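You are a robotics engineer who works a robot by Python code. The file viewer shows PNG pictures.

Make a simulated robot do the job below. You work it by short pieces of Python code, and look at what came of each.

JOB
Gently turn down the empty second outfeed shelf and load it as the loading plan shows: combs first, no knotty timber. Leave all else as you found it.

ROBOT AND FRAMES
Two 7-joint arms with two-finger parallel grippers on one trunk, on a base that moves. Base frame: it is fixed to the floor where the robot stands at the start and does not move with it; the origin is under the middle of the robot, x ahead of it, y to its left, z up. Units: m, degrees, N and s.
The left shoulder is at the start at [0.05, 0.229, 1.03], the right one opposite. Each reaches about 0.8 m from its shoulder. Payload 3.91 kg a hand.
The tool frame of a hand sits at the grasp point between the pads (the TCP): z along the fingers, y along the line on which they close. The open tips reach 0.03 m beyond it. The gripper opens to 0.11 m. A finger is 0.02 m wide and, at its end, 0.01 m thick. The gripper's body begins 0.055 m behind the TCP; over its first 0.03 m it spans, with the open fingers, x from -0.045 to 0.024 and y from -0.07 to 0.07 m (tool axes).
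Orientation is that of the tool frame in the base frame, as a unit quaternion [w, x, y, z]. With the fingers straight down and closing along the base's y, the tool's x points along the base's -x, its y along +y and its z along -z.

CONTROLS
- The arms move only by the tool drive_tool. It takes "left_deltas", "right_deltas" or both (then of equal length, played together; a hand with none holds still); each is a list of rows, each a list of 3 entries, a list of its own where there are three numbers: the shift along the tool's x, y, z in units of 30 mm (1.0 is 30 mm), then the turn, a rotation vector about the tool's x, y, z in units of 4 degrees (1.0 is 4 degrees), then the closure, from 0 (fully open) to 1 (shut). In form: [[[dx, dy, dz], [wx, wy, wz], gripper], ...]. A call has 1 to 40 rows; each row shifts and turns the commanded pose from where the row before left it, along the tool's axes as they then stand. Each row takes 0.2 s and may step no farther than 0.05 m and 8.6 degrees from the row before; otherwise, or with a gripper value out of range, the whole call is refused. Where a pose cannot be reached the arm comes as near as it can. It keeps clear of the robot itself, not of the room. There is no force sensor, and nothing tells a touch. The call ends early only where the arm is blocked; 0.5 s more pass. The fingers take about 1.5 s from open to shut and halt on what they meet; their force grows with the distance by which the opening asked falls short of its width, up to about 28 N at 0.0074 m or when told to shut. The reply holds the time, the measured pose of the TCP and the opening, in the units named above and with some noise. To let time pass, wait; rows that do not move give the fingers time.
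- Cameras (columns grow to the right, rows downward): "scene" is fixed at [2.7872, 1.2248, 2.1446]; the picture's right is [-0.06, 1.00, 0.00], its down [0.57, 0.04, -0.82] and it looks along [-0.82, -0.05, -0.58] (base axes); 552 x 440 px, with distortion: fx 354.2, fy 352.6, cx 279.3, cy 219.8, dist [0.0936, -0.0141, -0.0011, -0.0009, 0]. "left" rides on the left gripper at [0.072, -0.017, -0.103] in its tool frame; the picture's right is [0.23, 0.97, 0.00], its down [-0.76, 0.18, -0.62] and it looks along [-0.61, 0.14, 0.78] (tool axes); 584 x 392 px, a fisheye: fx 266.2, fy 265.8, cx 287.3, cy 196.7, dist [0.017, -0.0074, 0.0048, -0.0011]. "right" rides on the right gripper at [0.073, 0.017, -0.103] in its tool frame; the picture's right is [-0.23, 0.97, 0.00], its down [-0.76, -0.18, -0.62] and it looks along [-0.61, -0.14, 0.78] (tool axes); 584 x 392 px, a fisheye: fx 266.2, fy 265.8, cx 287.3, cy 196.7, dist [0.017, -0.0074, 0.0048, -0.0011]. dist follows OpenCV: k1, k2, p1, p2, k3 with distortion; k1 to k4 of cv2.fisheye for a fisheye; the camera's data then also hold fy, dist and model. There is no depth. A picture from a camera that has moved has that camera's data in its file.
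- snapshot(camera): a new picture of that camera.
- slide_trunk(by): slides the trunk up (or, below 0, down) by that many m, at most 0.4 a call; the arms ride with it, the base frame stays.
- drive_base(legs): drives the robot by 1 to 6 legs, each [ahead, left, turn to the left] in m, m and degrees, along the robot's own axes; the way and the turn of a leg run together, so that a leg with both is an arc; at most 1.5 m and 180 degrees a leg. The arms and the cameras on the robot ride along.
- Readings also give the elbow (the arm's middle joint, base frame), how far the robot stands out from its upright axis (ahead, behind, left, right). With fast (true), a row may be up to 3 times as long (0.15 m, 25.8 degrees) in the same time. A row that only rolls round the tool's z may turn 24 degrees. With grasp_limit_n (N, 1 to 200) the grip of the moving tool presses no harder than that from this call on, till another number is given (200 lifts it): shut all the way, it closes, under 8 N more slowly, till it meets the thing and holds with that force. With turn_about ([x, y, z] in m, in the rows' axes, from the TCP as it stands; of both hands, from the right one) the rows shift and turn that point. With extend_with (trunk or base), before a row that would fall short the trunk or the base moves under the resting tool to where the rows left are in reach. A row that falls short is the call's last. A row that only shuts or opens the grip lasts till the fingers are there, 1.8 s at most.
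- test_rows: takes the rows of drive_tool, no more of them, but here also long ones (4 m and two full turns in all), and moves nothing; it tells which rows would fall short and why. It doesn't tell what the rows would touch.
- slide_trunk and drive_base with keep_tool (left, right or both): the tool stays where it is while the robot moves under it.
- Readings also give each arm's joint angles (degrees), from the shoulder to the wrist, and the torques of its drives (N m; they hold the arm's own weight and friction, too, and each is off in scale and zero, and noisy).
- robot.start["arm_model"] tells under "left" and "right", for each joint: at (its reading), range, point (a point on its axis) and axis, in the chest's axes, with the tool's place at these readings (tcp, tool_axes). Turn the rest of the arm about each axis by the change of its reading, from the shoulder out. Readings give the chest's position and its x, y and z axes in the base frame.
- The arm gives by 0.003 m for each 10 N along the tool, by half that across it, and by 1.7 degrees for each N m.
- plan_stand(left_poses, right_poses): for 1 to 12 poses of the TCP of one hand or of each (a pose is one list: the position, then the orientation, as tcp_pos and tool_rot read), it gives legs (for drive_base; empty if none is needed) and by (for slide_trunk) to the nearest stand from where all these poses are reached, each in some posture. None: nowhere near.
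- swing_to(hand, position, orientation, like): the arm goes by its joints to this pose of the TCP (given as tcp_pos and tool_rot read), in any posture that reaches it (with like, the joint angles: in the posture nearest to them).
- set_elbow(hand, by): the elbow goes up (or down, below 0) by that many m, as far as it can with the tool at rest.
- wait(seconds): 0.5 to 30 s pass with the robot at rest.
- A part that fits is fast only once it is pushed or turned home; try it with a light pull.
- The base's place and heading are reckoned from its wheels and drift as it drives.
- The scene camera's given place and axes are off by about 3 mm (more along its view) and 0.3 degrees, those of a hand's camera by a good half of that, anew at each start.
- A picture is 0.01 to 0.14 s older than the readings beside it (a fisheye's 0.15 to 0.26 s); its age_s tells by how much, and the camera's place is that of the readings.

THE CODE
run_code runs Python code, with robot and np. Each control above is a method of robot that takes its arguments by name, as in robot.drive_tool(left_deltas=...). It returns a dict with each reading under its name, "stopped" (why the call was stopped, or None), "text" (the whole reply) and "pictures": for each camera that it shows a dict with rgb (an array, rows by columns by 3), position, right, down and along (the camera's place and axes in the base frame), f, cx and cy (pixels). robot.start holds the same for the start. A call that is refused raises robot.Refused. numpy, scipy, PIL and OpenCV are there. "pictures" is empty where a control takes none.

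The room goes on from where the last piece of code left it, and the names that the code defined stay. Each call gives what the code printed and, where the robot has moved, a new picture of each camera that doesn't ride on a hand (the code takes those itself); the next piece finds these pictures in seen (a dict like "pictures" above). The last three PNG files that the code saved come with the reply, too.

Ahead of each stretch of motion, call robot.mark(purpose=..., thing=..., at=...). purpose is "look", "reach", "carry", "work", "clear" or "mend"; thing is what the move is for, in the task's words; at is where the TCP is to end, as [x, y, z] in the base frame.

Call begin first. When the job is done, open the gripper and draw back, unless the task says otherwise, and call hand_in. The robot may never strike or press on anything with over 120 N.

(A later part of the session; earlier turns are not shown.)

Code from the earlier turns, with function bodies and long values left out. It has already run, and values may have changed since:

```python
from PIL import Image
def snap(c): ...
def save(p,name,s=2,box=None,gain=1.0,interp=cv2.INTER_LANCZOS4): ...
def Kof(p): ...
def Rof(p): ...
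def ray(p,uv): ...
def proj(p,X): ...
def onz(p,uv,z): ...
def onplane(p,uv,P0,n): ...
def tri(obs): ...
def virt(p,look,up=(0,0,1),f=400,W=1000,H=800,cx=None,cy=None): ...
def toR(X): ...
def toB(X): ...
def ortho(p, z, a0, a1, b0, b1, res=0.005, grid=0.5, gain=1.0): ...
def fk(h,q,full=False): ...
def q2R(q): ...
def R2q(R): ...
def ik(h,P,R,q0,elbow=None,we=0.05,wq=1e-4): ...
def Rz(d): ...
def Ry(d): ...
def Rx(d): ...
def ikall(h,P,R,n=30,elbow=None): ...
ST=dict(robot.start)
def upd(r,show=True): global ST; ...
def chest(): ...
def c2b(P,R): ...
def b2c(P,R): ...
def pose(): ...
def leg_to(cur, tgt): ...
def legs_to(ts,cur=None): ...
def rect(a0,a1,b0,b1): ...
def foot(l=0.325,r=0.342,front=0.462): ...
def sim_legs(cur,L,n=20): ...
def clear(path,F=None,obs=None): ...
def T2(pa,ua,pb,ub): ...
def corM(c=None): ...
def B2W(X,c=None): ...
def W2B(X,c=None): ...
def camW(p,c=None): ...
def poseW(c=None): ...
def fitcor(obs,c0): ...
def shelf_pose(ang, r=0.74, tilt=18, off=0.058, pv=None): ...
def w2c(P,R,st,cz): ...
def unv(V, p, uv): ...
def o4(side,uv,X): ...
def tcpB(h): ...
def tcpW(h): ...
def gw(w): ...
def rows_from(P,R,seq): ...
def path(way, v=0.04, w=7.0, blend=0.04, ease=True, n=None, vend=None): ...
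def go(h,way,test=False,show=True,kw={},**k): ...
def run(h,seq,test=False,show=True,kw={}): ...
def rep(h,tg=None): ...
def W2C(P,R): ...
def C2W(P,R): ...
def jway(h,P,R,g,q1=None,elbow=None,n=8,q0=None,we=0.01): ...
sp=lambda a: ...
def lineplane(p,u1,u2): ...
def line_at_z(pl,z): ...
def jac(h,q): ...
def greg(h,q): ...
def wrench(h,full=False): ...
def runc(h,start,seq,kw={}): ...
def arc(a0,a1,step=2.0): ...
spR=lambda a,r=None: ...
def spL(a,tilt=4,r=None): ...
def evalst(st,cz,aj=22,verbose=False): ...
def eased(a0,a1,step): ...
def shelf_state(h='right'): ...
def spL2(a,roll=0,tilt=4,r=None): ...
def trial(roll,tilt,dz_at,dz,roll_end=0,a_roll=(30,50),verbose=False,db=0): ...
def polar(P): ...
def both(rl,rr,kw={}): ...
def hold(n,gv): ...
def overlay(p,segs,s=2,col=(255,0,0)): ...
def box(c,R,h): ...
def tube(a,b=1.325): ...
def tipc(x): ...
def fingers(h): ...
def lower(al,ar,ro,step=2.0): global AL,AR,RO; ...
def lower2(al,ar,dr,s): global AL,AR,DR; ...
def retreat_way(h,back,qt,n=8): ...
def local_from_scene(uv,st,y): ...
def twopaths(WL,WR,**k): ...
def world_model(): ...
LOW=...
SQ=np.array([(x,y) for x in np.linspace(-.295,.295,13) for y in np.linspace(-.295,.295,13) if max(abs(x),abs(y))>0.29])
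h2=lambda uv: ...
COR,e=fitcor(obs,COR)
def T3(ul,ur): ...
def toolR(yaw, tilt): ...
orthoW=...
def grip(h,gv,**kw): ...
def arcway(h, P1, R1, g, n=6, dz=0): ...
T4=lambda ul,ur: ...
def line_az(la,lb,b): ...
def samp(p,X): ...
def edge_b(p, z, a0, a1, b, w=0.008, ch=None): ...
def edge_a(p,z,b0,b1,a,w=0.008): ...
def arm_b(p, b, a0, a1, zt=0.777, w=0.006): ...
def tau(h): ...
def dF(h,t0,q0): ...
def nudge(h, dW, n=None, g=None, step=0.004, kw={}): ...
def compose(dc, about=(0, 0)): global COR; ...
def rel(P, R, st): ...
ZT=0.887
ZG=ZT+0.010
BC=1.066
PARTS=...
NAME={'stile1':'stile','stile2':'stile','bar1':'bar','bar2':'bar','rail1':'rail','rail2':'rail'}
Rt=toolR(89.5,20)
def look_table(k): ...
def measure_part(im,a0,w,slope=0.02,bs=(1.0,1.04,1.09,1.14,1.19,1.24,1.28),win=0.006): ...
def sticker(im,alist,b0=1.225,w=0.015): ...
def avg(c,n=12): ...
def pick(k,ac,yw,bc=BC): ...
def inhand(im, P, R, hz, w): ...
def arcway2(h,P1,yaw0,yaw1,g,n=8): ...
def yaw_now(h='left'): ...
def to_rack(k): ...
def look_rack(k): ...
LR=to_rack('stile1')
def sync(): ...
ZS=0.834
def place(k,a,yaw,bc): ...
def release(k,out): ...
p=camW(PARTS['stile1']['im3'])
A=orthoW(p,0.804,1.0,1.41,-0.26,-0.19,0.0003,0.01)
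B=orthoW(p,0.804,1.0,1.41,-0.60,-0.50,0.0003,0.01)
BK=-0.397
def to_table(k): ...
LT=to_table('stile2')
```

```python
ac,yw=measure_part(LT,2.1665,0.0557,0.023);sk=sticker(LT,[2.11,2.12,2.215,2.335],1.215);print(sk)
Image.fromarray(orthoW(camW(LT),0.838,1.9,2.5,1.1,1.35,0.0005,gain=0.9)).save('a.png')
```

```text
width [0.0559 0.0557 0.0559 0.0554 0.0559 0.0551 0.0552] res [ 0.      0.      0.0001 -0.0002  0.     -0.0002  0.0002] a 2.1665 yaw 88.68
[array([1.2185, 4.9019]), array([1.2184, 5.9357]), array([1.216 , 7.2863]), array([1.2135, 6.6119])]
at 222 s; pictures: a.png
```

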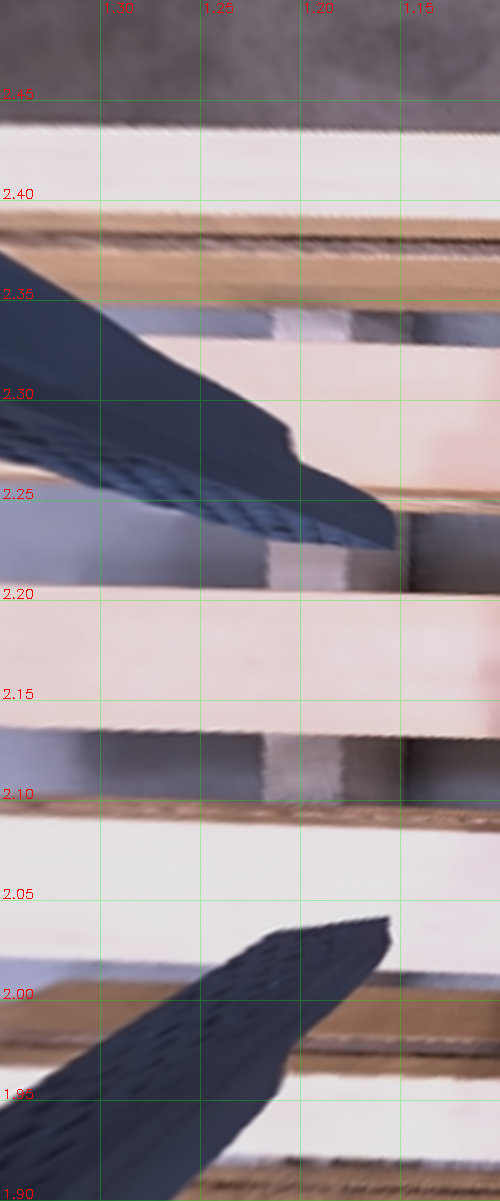

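```python
def table_fix(k,ac,yw,sk):
    sk=np.array(sk);c=np.polyfit(sk[:,0]-ac,sk[:,1],1);d=PARTS[k];bmid=c[1]-0.1518;bref=1.071-0.007*(d['a']-1.78);dth=np.degrees(-c[0]-0.007)
    a_at=ac+np.radians(90-yw)*(bmid-1.07)
    compose((d['a']-a_at,bref-bmid,dth),about=(a_at,bmid));print('drift',round(a_at-d['a'],4),round(bmid-bref,4),round(dth,2),poseW())
    return d['a'],yw+dth,bref-0.005
ac,yw,bc=table_fix('stile2',ac,yw,[(a,s[0]) for a,s in zip([2.11,2.12,2.215,2.335],sk)])
def pick(k,ac,yw,bc=BC):
    d=PARTS[k];R=toolR(yw,20);Pg=np.array([ac-0.001,bc,ZG])
    robot.mark(purpose='reach',thing=NAME[k],at=W2B(Pg).tolist())
    go('left',[(Pg-0.055*R[:,2],R,gw(d['w']+0.02)),(Pg,R,gw(d['w']+0.018))],v=0.03,blend=0.02)
    grip('left',1.0);sync();d['G']=tcpW('left');d['off_b']=d['G'][0][1]-(bc+0.005);d['hz']=d['G'][0][2]-ZT
    if abs(ST['left_grip_width']-d['w'])>0.004: print('UNEXPECTED WIDTH');return False
    robot.mark(purpose='carry',thing=NAME[k],at=W2B([d['slot'],BK,0.845]).tolist())
    go('left',[(Pg+[0,-0.003,0.05],R,1.0),(Pg+[0,-0.03,0.085],R,1.0)],v=0.025);sync()
    d['im1']=avg('left',3);save(d['im1'],'a.png',2,gain=0.9);inhand(d['im1'],*tcpW('left'),d['hz'],ST['left_grip_width'])
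    return True
pick('stile2',ac,yw,bc)
```

```text
drift 0.0204 -0.003 0.89 (2.3150784130638273, 0.3799443753482409, 92.05037153486934)
t 224.0 stop None left [2.1444 1.0633 0.8974] w 0.0745 err mm [-0.6 -0.2  0.4] deg 0.29 
   q [ 66.1   4.  -49.7  31.2  39.5 -68.3  18.7] tau [18.32 -0.35  2.75  4.78 -0.2   0.31  0.04] elb [2.0649 0.7096 1.1035] cz 1.2193
t 225.1 stop None left [2.1444 1.0633 0.8975] w 0.0556  
   q [ 66.1   4.  -49.7  31.3  39.5 -68.3  18.7] tau [18.42 -0.71  2.78  4.73 -0.21  0.39  0.01] elb [2.0649 0.7096 1.1035] cz 1.2193
   sync mm [ 0.9 -0.8  0.3] deg [ 0.15  0.01 -0.02]
t 226.7 stop None left [2.1442 1.0354 0.9817] w 0.0556 err mm [-0.8  2.  -0.3] deg 0.42 
   q [ 65.7  13.6 -49.2  57.4  41.6 -85.1  27. ] tau [22.59 -0.67  6.3   5.43 -0.31  0.84 -0.04] elb [2.0167 0.7033 1.1076] cz 1.2165
   sync mm [-0.  -1.1 -2.4] deg [ 0.1  -0.03  0.03]
[[-0.07   -0.055  -0.04   -0.025   0.02    0.03  ]
 [-0.0278 -0.0279 -0.028  -0.0278 -0.0278 -0.0278]
 [ 0.0281  0.0281  0.028   0.0279  0.029   0.0305]
 [ 0.0002  0.0001  0.      0.0001  0.0006  0.0014]
 [ 0.0559  0.056   0.0561  0.0557  0.0567  0.0583]] 
cam [ 0.0172 -0.103   0.97  ]
at 227 s; pictures: scene, a.png
```

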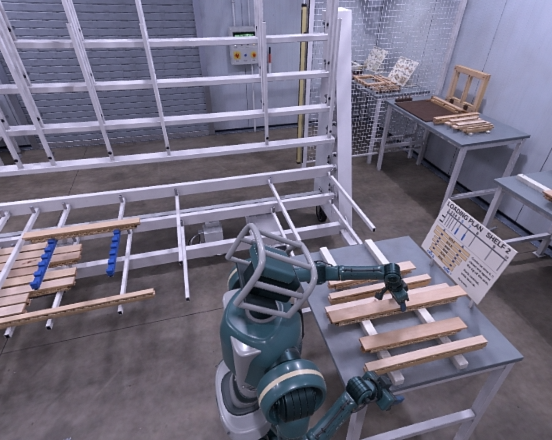

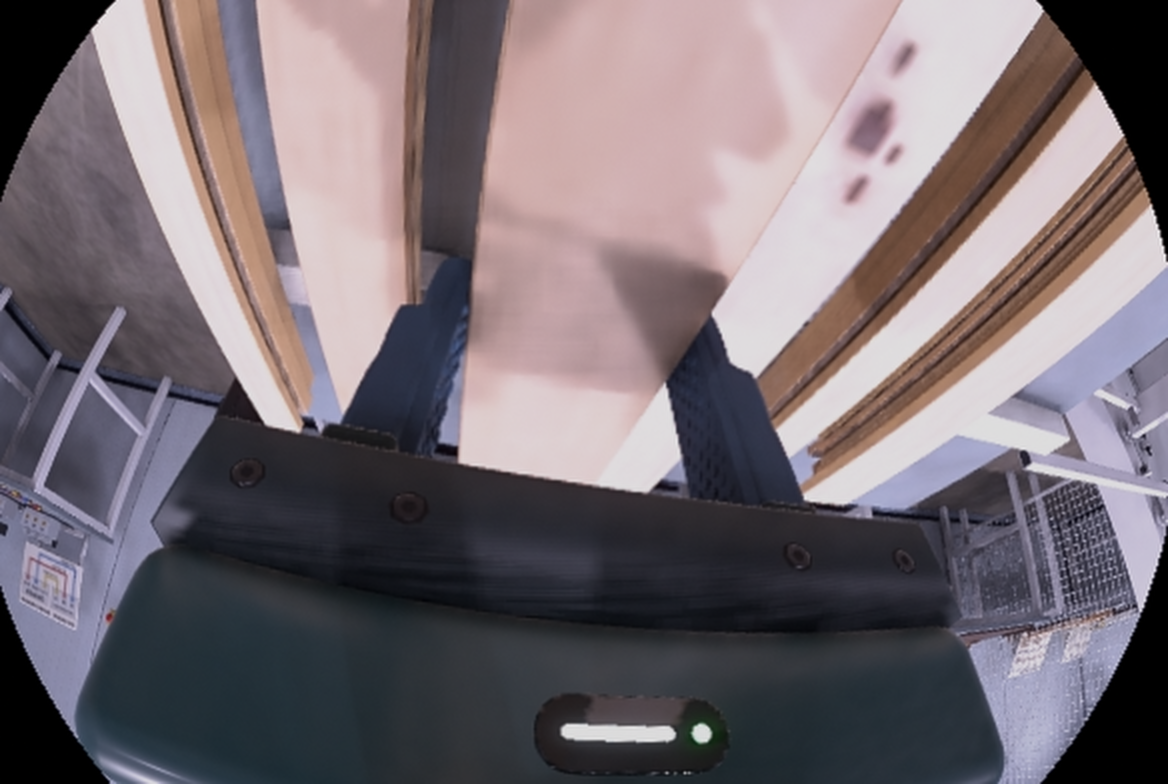

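```python
for k in list(PARTS)[1:]: PARTS[k]['sr']=(PARTS[k]['slot']+0.725,-0.075,125)
LR=to_rack('stile2')
```

```text
[[-0.273  0.637 32.955]] {'rail': 0.071}
None (1.806348586461984, -0.07298631860576577, 125.59142808810478)
25 rows: every row is in reach
t 238.3 stop None left [ 1.1898 -0.3836  0.9359] w 0.0556 err mm [ 0.6 -1.6  0.9] deg 0.45 
   q [  7.3 119.6 -72.5  95.6 106.6 -42.1 125.4] tau [ 1.33 15.79  3.31 -3.79 -0.55 -0.46 -0.03] elb [ 1.3729 -0.3387  1.3509] cz 1.2174
[ 1.1734 -0.2785  1.0069]
at 238 s; pictures: scene, a.png, b.png
```

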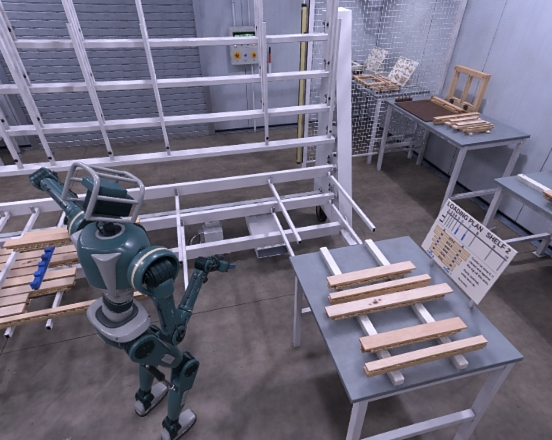

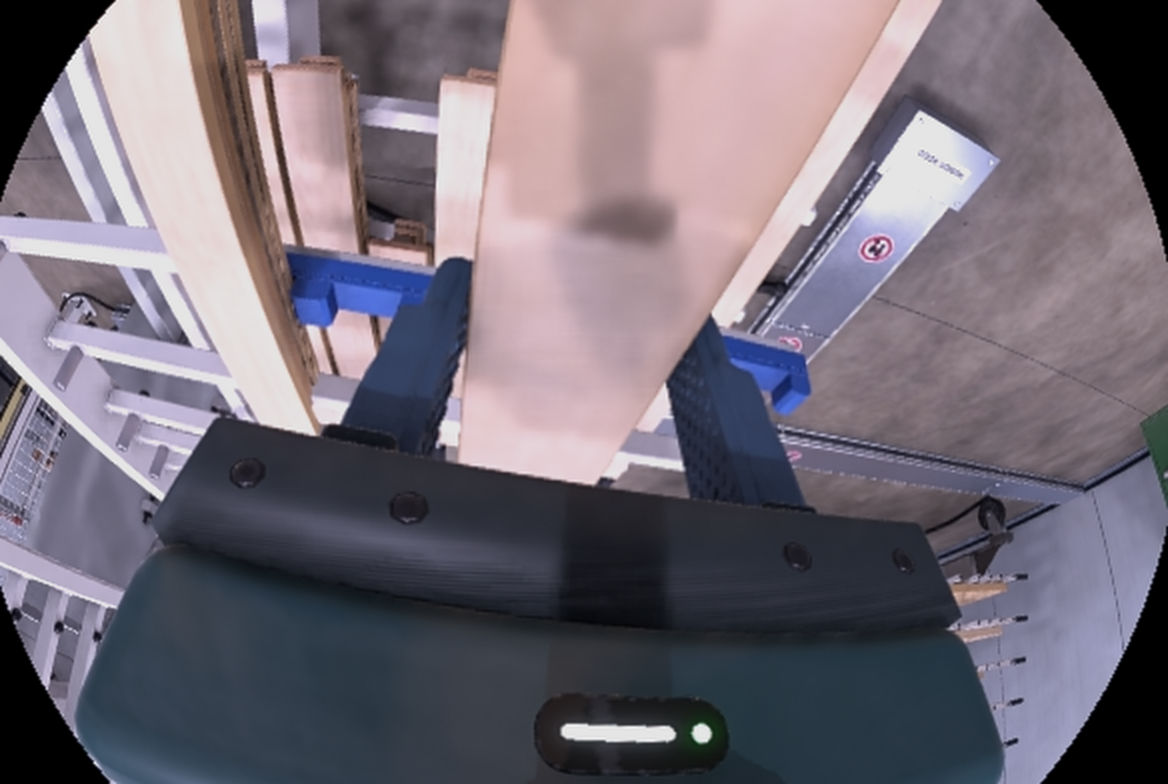

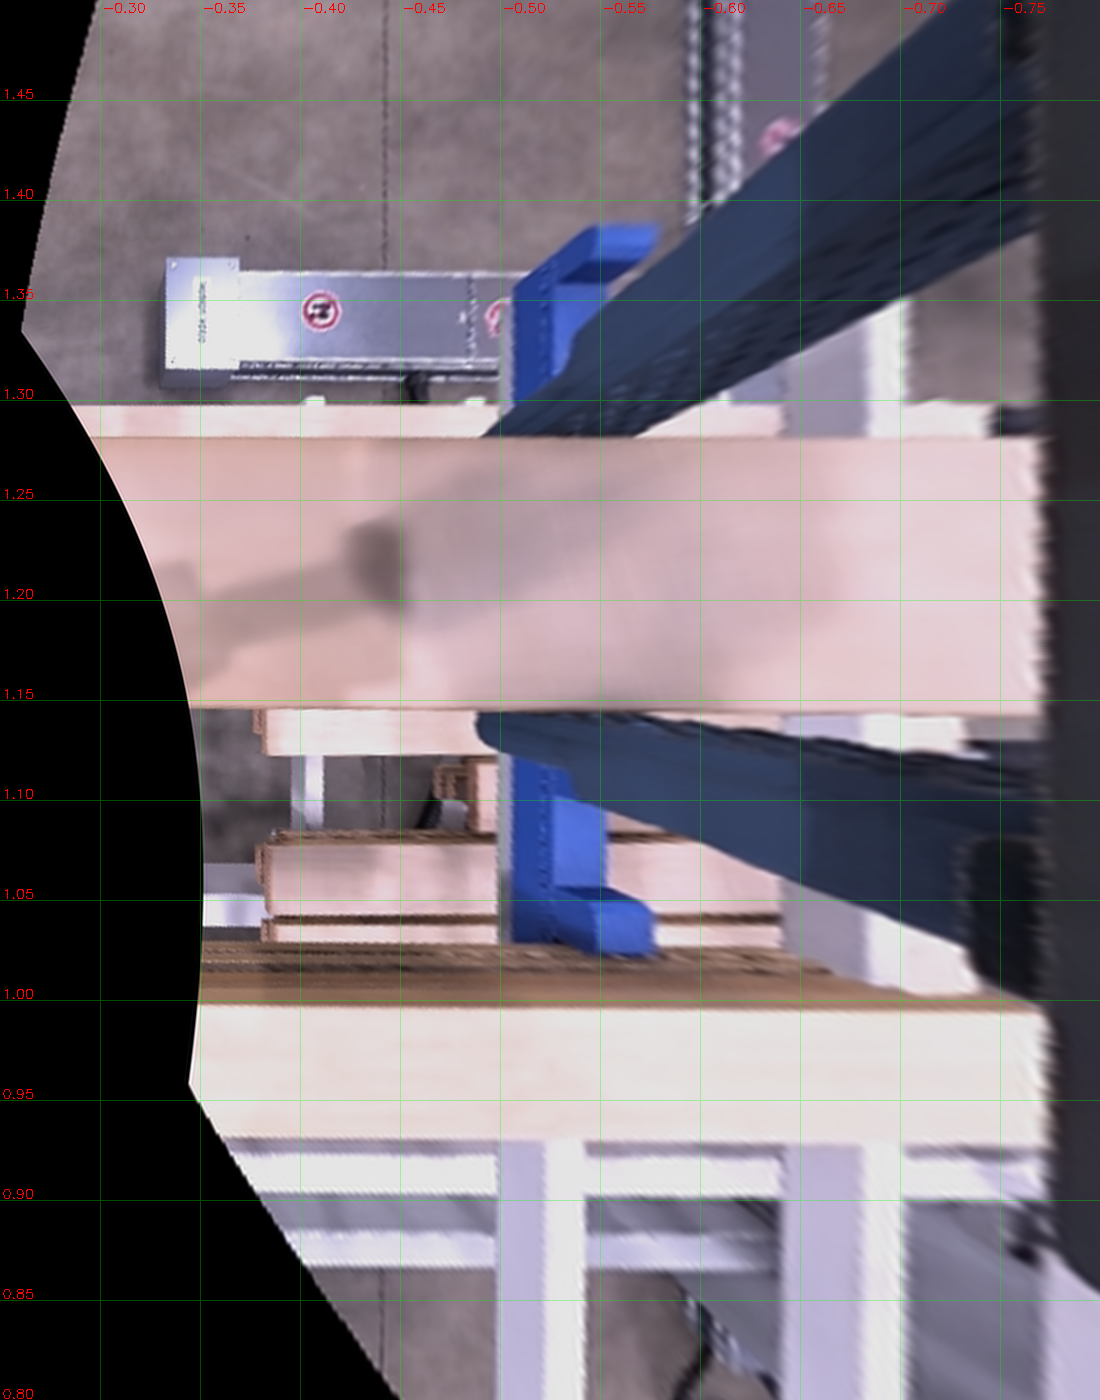

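```python
def line_on_shelf(im,a0,w,bs=(-0.37,-0.41,-0.46,-0.56,-0.61,-0.66),win=0.008):
    p=camW(im);o=[]
    for b in bs:
        e1=edge_a(p,ZS,b-0.01,b+0.01,a0-w/2,win);e2=edge_a(p,ZS,b-0.01,b+0.01,a0+w/2,win);o.append((b,e1[0],e2[0],e2[0]-e1[0],(e1[0]+e2[0])/2))
    o=np.array(o);print(o.T);ok=np.abs(o[:,3]-np.nanmedian(o[:,3]))<0.001
    c=np.polyfit(o[ok,0]-BK,o[ok,4],1);print('line a %.4f yaw %.2f'%(c[1],-np.degrees(c[0])));return c[1],-np.degrees(c[0])
def zoom_comb(im,a1,a2):
    p=camW(im);A=orthoW(p,0.804,a1-0.055,a1+0.055,-0.6,-0.49,0.00018,0.01);B=orthoW(p,0.804,a2-0.055,a2+0.055,-0.6,-0.49,0.00018,0.01)
    n=min(A.shape[0],B.shape[0]);Image.fromarray(np.hstack([A[:n],B[:n]])).save('a.png')
    for a in(0.8,0.86,0.9): print(a,'6',np.array(arm_b(p,-0.565,a-0.012,a+0.012,zt=0.781,w=0.012)))
line_on_shelf(LR,0.995,0.056);zoom_comb(LR,1.06,1.355)
```

```text
[[-0.37   -0.41   -0.46   -0.56   -0.61   -0.66  ]
 [ 0.9672  0.9668  0.9662  0.965   0.9644  0.964 ]
 [ 1.0234  1.0228  1.0223  1.0217  1.0212  1.0209]
 [ 0.0562  0.056   0.0561  0.0568  0.0568  0.057 ]
 [ 0.9953  0.9948  0.9943  0.9933  0.9928  0.9925]]
line a 0.9950 yaw -0.56
0.8 6 [-0.5636 -0.5623 12.2     2.3   ]
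0.86 6 [-0.5636 -0.5627 10.1     2.1   ]
0.9 6 [-0.5635 -0.5536  2.8     0.1   ]
at 238 s; pictures: a.png
```

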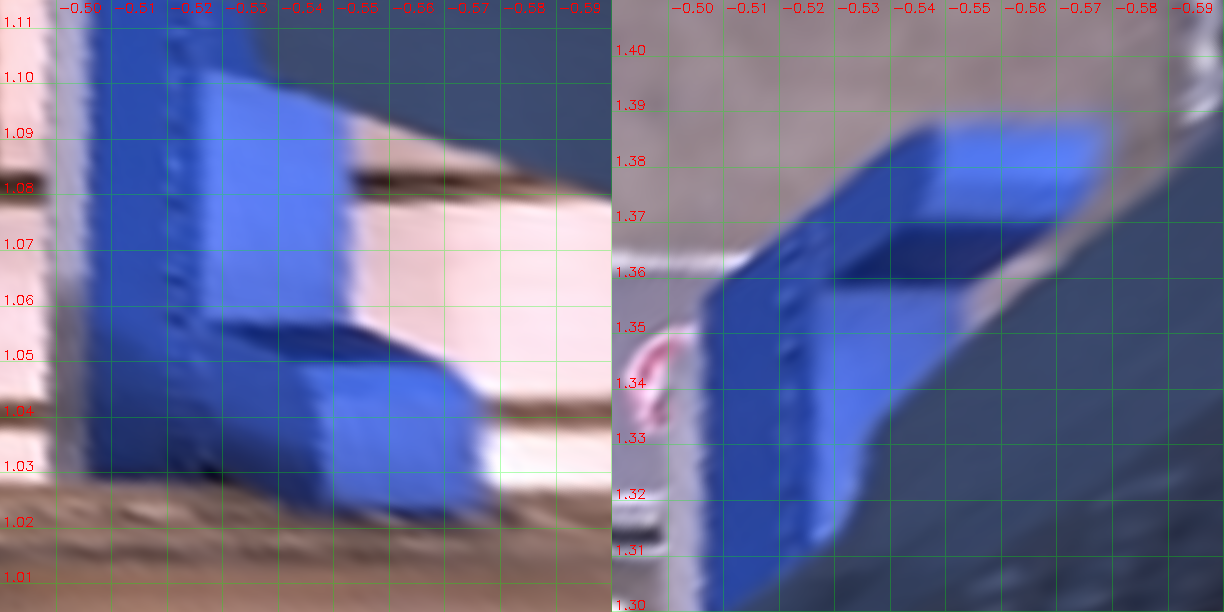

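```python
sync();place('stile2',1.074,-0.5,-0.3912)
```

```text
sync mm [-0.1  1.8 -0.8] deg [-0.05 -0.08 -0.16]
t 241.1 stop None left [ 1.0752 -0.3864  0.8745] w 0.0556 err mm [ 1.2 -1.1  1.7] deg 0.37 
   q [  7.8  91.4 -53.1  53.5  99.3 -60.8 109. ] tau [ 4.18 19.31  4.33 -3.86 -0.59 -0.12 -0.05] elb [ 1.331  -0.3368  1.2098] cz 1.2174
   sync mm [ 0.7 -0.4 -0.3] deg [-0.07 -0.08 -0.17]
t 242.6 stop None left [ 1.0729 -0.3831  0.8439] w 0.0556 err mm [-1.1  2.2  0.1] deg 0.37 
   q [  9.2  85.8 -51.8  48.4  95.6 -60.5 107.7] tau [ 3.56 18.75  4.12 -2.79 -0.64 -0.15  0.  ] elb [ 1.3263 -0.3288  1.1815] cz 1.2174
   F [-8.3 -1.4 -1.7] M [ 0.23 -1.49  0.48]
   sync mm [1.2 0.  1.4] deg [-0.08 -0.06 -0.09]
at 243 s; pictures: scene, a.png
```

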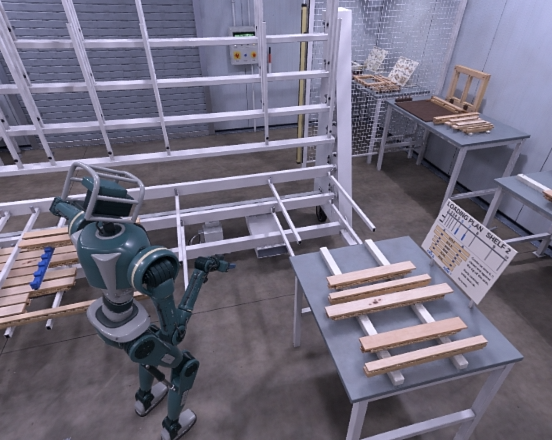

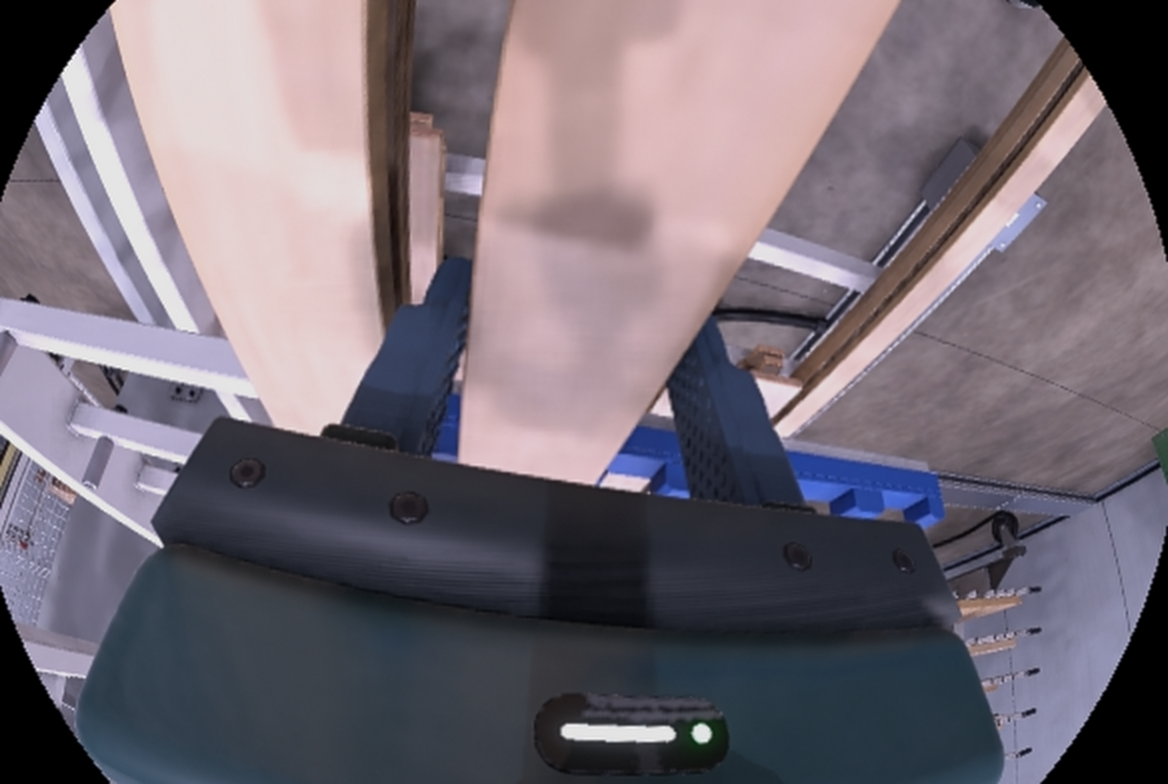

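```python
def release(k,out,dz=-0.0015):
    d=PARTS[k];go_=gw(d['w']+0.009)
    nudge('left',[0,0,dz]);dF('left',*d['ref'])
    robot.mark(purpose='clear',thing=NAME[k],at=W2B(out).tolist())
    grip('left',go_);sync();P,R=tcpW('left');print('   left at',P)
    go('left',[(P+[0,0.004,0.05],d['Rs'],go_),(np.array(out),toolR(255,20),gw(0.06))],v=0.035,blend=0.02)
    im=avg('left',6);d['im3']=im;save(im,'a.png',2,gain=0.9)
    Image.fromarray(orthoW(camW(im),ZS,0.85,1.45,-0.8,-0.1,0.0005,0.05,gain=0.9)).save('b.png');print(camW(im)['position'])
release('stile2',[1.12,-0.235,0.96],-0.002)
```

```text
t 243.3 stop None left [ 1.073  -0.3832  0.8436] w 0.0556  
   q [  9.3  85.5 -51.7  48.1  95.2 -60.7 107.7] tau [ 3.39 15.79  3.51 -2.31 -0.6  -0.23  0.03] elb [ 1.3302 -0.3313  1.1818] cz 1.2174
   F [-0.4 -2.2  5.9] M [ 0.87 -0.01 -0.08]
t 244.4 stop None left [ 1.0745 -0.3835  0.8413] w 0.0647  
   q [  9.4  85.  -51.6  47.5  94.9 -60.6 107.6] tau [ 3.87 15.3   3.63 -1.87 -0.38  0.03  0.04] elb [ 1.3313 -0.3287  1.1787] cz 1.2174
   sync mm [-0.2 -0.   0.8] deg [-0.07  0.06 -0.17]
   left at [ 1.0743 -0.3835  0.8421]
t 246.8 stop None left [ 1.1191 -0.2343  0.9592] w 0.0603 err mm [-0.9  0.7 -0.8] deg 0.18 
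   q [ 10.2 103.7 -41.1  89.3  87.6 -71.2 125.8] tau [ 4.4  12.59  5.76 -1.4  -0.33 -0.09 -0.05] elb [ 1.3393 -0.3382  1.282 ] cz 1.2186
[ 1.1308 -0.1316  1.0333]
at 247 s; pictures: scene, a.png, b.png
```

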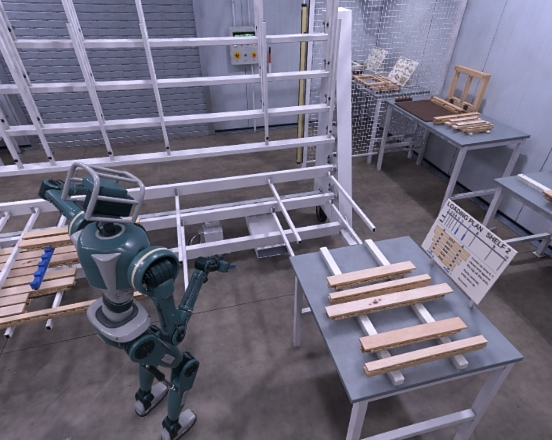

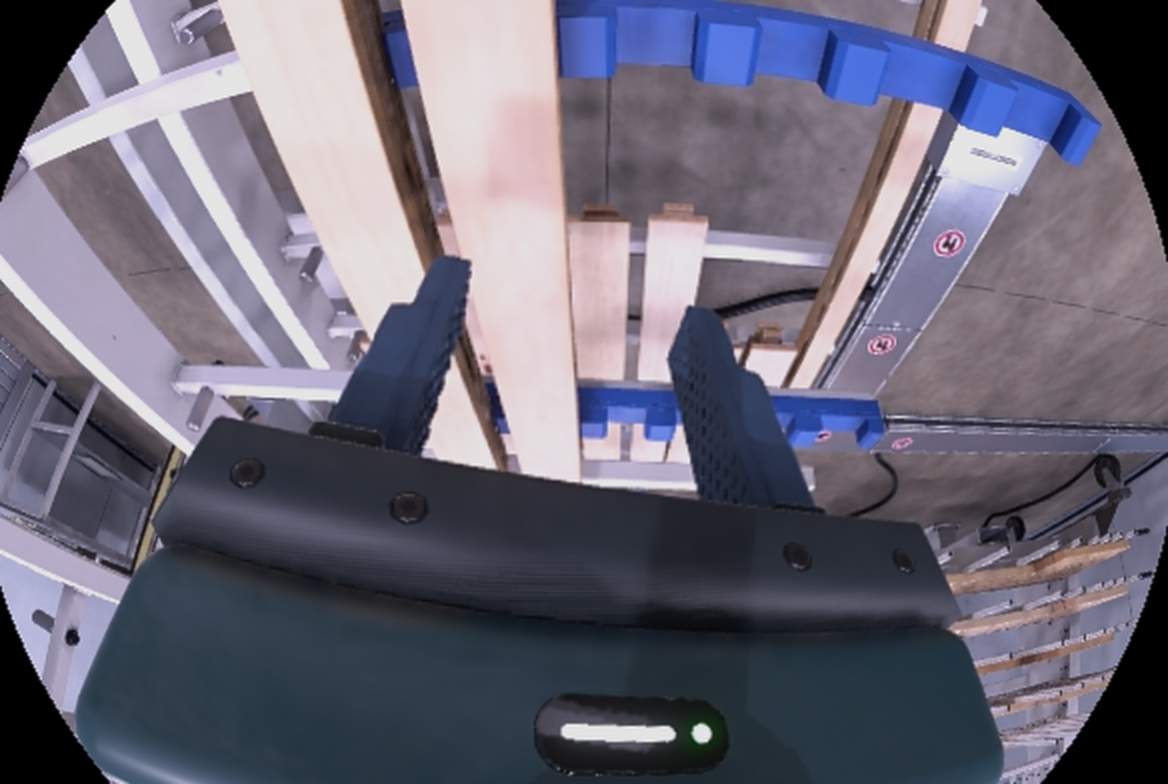

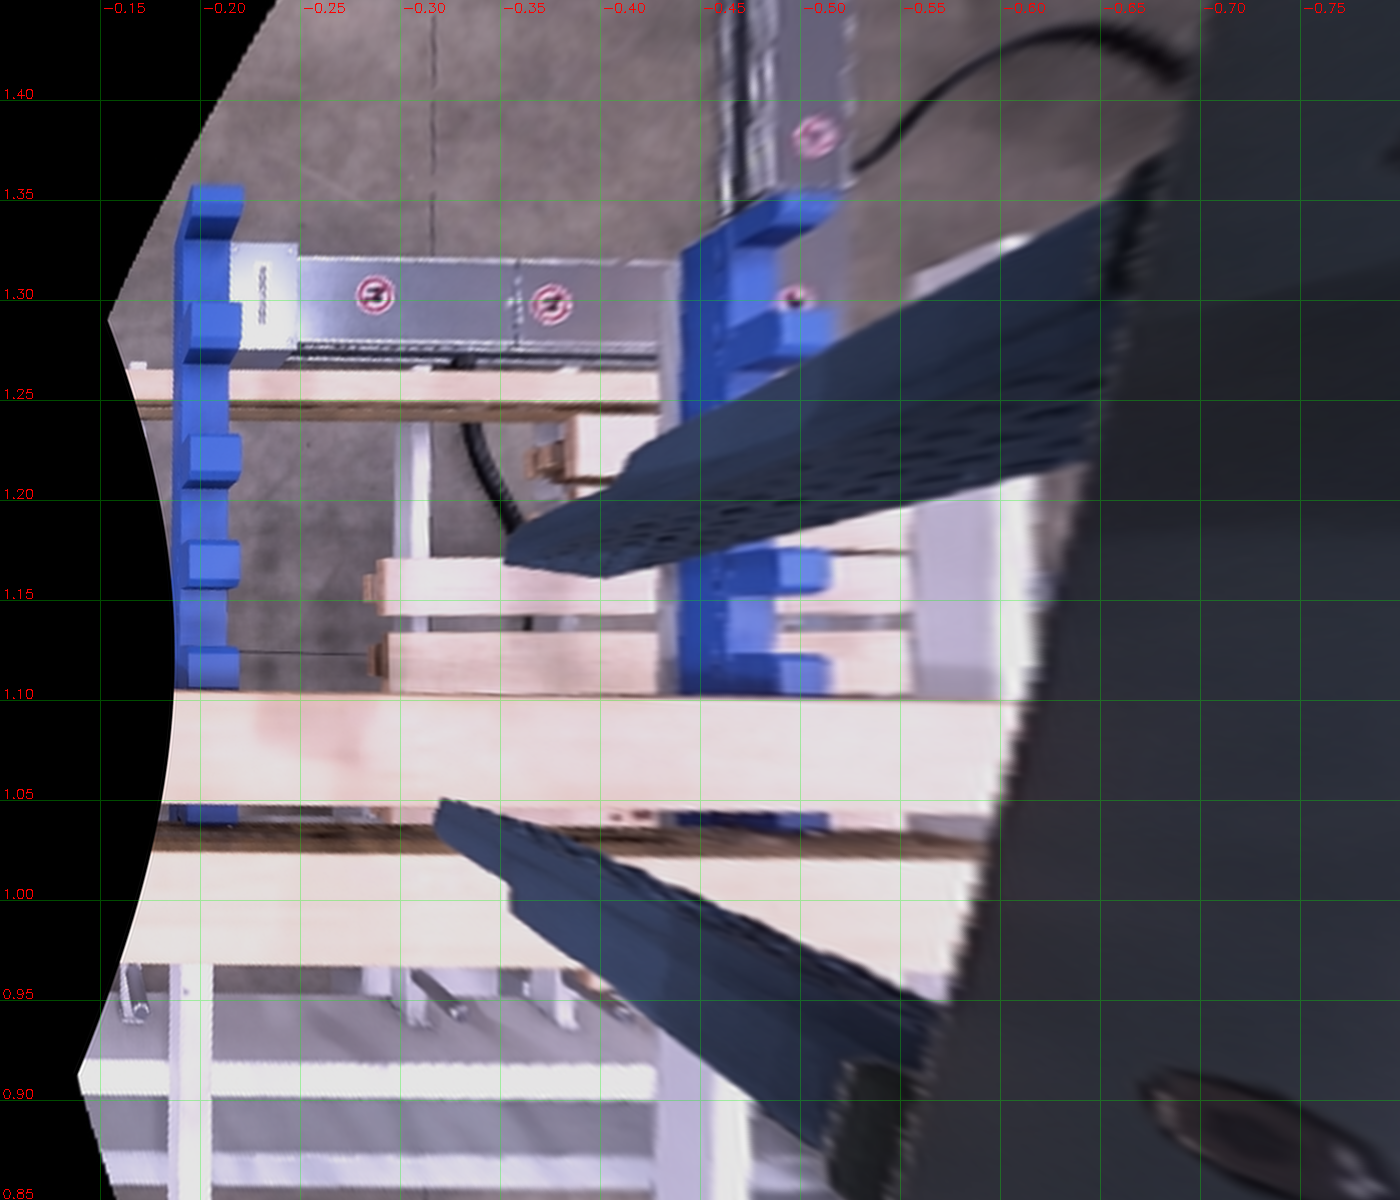

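```python
import inspect
print(PARTS)
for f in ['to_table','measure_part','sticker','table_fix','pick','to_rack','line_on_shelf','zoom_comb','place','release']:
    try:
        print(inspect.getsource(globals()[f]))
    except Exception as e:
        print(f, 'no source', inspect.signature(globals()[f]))
print(poseW(), COR)
```

```text
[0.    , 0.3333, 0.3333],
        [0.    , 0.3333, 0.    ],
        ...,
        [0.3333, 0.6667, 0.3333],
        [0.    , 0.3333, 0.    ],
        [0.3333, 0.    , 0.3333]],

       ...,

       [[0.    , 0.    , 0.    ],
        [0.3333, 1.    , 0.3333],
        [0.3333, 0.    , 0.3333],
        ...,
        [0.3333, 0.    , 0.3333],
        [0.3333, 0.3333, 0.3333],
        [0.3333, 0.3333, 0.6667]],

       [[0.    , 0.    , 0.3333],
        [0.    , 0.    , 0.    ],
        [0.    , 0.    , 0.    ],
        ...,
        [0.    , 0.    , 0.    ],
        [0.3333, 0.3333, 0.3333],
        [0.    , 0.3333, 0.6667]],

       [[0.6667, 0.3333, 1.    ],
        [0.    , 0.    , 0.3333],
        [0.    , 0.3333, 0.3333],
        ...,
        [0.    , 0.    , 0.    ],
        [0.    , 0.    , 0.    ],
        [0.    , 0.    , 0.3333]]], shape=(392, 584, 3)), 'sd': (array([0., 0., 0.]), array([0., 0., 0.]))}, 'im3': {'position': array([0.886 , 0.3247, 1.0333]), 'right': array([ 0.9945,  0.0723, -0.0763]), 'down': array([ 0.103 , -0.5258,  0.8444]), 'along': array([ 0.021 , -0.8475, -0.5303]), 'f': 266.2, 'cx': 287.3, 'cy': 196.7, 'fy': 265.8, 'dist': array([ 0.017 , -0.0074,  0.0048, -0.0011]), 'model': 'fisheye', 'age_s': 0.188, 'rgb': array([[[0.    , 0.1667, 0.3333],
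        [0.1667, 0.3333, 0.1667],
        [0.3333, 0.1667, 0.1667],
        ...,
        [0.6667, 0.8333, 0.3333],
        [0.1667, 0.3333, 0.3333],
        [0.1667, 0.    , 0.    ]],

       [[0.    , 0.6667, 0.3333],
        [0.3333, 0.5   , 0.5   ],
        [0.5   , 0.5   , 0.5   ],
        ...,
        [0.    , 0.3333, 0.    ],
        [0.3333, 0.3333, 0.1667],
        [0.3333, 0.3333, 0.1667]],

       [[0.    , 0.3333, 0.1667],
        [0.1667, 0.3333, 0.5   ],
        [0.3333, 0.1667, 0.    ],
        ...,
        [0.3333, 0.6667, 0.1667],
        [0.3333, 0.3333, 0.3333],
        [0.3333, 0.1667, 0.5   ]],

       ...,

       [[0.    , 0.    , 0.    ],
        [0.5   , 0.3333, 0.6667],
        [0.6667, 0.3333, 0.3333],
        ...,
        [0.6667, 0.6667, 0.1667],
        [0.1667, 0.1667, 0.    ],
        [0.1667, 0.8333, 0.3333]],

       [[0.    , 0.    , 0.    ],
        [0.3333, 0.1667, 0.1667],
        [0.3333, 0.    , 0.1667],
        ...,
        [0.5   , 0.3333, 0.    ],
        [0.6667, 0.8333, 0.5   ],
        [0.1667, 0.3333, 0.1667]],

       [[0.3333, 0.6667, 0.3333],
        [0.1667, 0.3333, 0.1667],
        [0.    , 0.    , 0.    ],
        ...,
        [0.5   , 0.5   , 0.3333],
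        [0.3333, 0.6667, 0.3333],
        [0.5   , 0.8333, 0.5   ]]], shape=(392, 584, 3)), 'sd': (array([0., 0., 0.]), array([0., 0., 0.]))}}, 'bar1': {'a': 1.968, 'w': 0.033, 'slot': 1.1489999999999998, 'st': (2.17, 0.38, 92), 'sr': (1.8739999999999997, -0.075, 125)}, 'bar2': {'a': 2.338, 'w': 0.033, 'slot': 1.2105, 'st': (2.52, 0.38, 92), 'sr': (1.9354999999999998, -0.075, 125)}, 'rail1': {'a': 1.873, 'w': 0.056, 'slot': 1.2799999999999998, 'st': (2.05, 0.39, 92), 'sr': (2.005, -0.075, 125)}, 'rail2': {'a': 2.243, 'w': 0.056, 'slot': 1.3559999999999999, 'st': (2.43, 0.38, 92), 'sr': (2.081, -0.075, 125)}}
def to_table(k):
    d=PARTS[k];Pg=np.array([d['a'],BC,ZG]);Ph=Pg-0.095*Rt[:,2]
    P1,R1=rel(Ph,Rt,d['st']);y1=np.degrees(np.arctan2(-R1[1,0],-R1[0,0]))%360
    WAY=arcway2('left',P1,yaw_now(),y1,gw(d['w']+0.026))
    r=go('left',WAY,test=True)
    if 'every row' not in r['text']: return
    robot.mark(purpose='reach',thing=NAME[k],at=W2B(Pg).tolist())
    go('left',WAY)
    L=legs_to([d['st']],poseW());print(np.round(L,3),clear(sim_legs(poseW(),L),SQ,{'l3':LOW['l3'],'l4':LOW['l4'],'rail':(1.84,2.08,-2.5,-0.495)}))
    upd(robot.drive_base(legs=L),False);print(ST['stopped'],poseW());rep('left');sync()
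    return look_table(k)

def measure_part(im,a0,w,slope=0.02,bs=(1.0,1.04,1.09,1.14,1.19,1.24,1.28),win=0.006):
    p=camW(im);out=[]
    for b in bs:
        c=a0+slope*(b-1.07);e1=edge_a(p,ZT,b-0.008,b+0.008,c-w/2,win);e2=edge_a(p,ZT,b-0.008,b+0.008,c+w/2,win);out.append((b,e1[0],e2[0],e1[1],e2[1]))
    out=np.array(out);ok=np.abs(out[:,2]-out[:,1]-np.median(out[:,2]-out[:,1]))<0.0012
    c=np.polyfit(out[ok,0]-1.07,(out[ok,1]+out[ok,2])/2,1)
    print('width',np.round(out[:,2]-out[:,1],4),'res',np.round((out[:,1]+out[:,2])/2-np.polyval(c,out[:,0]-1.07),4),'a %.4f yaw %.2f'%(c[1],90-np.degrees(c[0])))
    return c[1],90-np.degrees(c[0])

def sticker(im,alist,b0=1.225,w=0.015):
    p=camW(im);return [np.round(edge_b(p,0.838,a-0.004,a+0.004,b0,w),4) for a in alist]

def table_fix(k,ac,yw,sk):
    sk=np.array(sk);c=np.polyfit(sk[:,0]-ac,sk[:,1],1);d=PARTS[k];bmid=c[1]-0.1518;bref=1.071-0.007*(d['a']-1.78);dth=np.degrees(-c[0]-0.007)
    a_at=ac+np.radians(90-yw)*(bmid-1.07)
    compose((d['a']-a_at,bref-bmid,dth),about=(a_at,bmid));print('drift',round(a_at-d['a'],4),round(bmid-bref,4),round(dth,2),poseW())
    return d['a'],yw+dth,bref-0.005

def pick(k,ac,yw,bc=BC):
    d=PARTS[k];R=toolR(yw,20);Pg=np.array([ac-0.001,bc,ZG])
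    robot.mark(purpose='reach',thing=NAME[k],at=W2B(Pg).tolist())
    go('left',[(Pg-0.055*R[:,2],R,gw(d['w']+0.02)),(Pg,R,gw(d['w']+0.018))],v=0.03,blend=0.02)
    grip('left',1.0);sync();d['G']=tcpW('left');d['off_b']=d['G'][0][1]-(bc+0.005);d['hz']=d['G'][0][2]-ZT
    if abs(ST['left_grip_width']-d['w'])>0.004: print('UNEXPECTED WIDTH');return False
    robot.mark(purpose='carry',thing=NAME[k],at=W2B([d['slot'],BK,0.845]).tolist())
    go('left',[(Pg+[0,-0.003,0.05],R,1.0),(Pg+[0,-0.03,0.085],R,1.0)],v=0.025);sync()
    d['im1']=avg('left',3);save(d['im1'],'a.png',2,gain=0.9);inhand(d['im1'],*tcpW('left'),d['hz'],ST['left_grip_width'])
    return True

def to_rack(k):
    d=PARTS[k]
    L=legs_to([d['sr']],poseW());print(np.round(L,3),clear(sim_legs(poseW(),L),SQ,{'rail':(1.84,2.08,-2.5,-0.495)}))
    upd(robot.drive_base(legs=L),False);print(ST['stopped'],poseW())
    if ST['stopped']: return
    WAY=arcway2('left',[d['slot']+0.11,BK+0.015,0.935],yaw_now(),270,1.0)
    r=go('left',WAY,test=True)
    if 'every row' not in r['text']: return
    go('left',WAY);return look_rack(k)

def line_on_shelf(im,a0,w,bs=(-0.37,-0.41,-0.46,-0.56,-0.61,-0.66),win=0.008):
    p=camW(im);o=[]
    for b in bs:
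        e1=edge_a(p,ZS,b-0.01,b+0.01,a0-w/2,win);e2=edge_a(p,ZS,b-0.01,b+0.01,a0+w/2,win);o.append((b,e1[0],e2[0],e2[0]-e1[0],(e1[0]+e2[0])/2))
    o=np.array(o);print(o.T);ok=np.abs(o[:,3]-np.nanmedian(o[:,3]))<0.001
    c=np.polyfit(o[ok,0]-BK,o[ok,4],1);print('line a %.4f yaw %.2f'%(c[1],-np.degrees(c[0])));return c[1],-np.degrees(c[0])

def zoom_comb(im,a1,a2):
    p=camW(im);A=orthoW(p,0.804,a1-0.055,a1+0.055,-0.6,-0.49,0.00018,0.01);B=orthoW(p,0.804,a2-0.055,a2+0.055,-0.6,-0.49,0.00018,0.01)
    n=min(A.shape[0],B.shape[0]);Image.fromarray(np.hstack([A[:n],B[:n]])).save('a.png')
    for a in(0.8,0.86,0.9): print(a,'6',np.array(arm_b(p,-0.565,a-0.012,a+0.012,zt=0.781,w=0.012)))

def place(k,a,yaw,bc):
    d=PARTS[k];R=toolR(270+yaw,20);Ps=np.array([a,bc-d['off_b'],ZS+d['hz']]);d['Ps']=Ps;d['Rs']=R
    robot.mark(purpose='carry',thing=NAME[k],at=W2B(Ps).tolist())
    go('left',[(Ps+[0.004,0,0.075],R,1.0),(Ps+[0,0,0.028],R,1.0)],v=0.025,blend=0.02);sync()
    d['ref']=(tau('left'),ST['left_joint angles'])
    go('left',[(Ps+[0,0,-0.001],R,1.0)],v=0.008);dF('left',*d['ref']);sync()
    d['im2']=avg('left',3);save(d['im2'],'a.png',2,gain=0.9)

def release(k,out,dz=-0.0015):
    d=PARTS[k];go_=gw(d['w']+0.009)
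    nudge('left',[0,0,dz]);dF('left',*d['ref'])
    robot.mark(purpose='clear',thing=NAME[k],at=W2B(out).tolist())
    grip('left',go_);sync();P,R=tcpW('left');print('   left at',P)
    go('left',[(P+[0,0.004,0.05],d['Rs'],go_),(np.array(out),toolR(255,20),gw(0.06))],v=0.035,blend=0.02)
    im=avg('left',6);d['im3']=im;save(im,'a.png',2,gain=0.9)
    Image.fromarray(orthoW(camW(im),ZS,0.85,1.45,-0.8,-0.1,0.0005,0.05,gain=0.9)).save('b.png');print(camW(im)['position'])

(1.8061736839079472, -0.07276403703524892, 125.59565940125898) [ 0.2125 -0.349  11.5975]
at 247 s; pictures: none, as the robot has not moved
```

```python
LT=to_table('bar1')
```

```text
21 rows: every row is in reach
t 251.5 stop None left [1.276  0.3581 0.9856] w 0.059 err mm [-0.1 -1.6 -0.7] deg 0.49 
   q [ 66.2  17.8 -49.7  59.   44.4 -85.6  25.4] tau [17.11  0.58  4.98  4.24 -0.24  0.41  0.05] elb [1.362  0.0153 1.1063] cz 1.2168
[[  0.316  -0.497 -33.596]] {'l3': 0.058, 'l4': 0.211, 'rail': 0.071}
None (2.172887036402435, 0.3791812219312033, 91.31462380597998)
t 256.4 stop None left [1.978  1.0338 0.9844] w 0.059  
   q [ 66.1  17.8 -49.7  59.   44.4 -85.6  25.5] tau [17.31  0.33  5.02  4.3  -0.17  0.41 -0.02] elb [1.8538 0.7025 1.1083] cz 1.2163
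   sync mm [ 1.  -0.6  0.8] deg [ 0.13 -0.17 -0.08]
[1.9943 0.9305 1.0582]
at 256 s; pictures: scene, b.png
```

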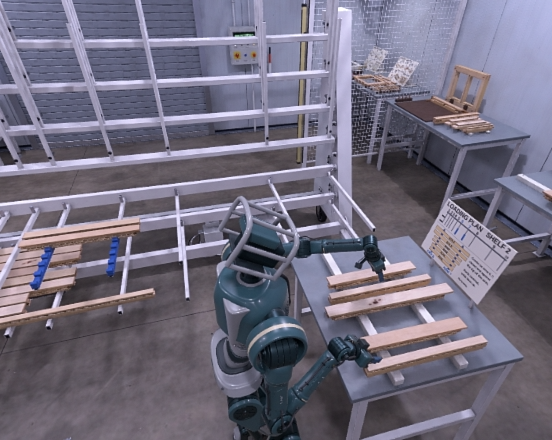

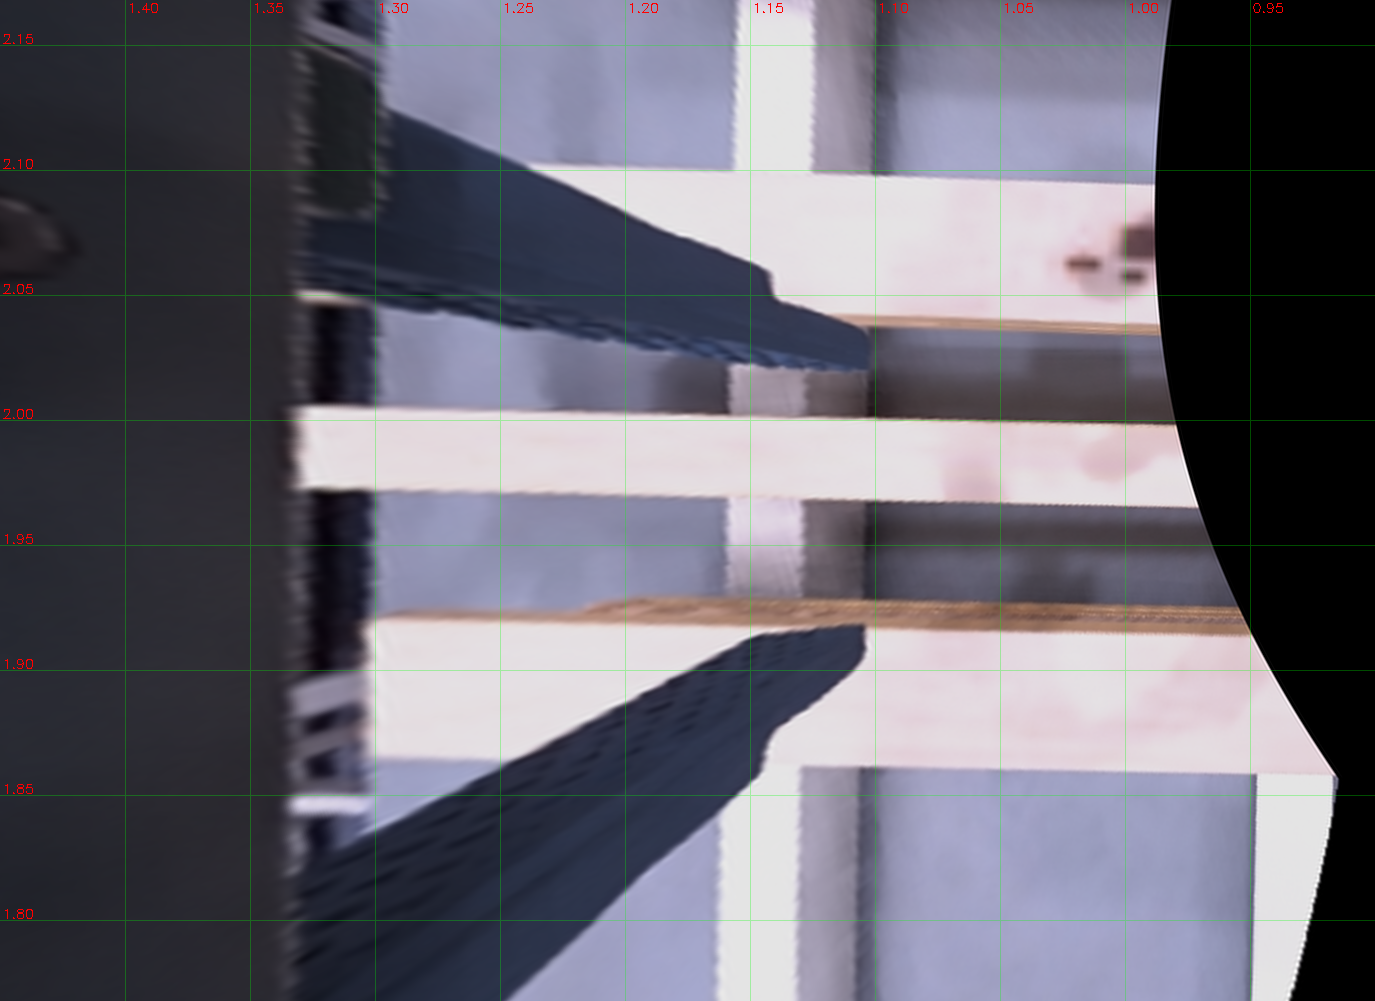

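```python
ac,yw=measure_part(LT,1.984,0.033,0.02)
alist=[1.80,1.82,1.935,1.95,2.02,2.17,2.19]
sk=sticker(LT,alist,1.224);print(sk)
```

```text
width [0.0328 0.0328 0.0328 0.0309 0.0326 0.0321 0.0322] res [ 0.      0.     -0.      0.0004  0.     -0.      0.    ] a 1.9837 yaw 88.78
[array([1.2276, 9.5015]), array([ 1.2094, 11.4869]), array([1.2251, 7.7101]), array([1.2245, 8.0208]), array([1.2236, 9.0917]), array([1.2205, 8.9779]), array([1.2204, 8.4537])]
at 256 s; pictures: none, as the robot has not moved
```

```python
ac,yw,bc=table_fix('bar1',ac,yw,[(a,s[0]) for a,s in zip(alist,sk) if a!=1.82]);print(ac,yw,bc)
ok=pick('bar1',ac,yw,bc);print(ok)
```

```text
drift 0.0157 0.0026 0.67 (2.1652059854539907, 0.37879383554286583, 91.9824203539095)
1.968 89.45231999112993 1.064684
t 258.2 stop None left [1.9657 1.0647 0.8972] w 0.0508 err mm [-1.3  0.1  0.2] deg 0.19 
   q [ 66.3   7.2 -50.2  31.7  42.2 -67.6  15.9] tau [18.17 -0.03  2.83  4.66 -0.18  0.34  0.03] elb [1.898  0.7094 1.1022] cz 1.2163
t 259.0 stop None left [1.9657 1.0647 0.8972] w 0.0329  
   q [ 66.3   7.2 -50.3  31.7  42.2 -67.6  15.9] tau [18.6  -0.49  2.92  4.37 -0.22  0.37  0.01] elb [1.898  0.7094 1.1022] cz 1.2163
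   sync mm [ 1.5  0.4 -1.4] deg [ 0.01  0.01 -0.1 ]
t 260.6 stop None left [1.9652 1.035  0.9823] w 0.0329 err mm [-1.8  0.3  0.3] deg 0.12 
   q [ 66.2  17.1 -49.6  57.8  44.  -84.6  25.2] tau [20.71  0.02  5.86  4.71 -0.24  0.6  -0.05] elb [1.8498 0.697  1.1088] cz 1.2163
   sync mm [ 0.4 -0.4  0.1] deg [ 0.14 -0.05 -0.03]
[[-0.07   -0.055  -0.04   -0.025   0.02    0.03  ]
 [-0.0161 -0.0161 -0.016  -0.0166 -0.0177 -0.0159]
 [ 0.0163  0.0162  0.0162  0.0162  0.0162  0.0162]
 [ 0.0001  0.0001  0.0001 -0.0002 -0.0007  0.0001]
 [ 0.0324  0.0323  0.0322  0.0328  0.0339  0.0322]] 
cam [ 0.0171 -0.103   0.968 ]
True
at 261 s; pictures: scene, a.png
```

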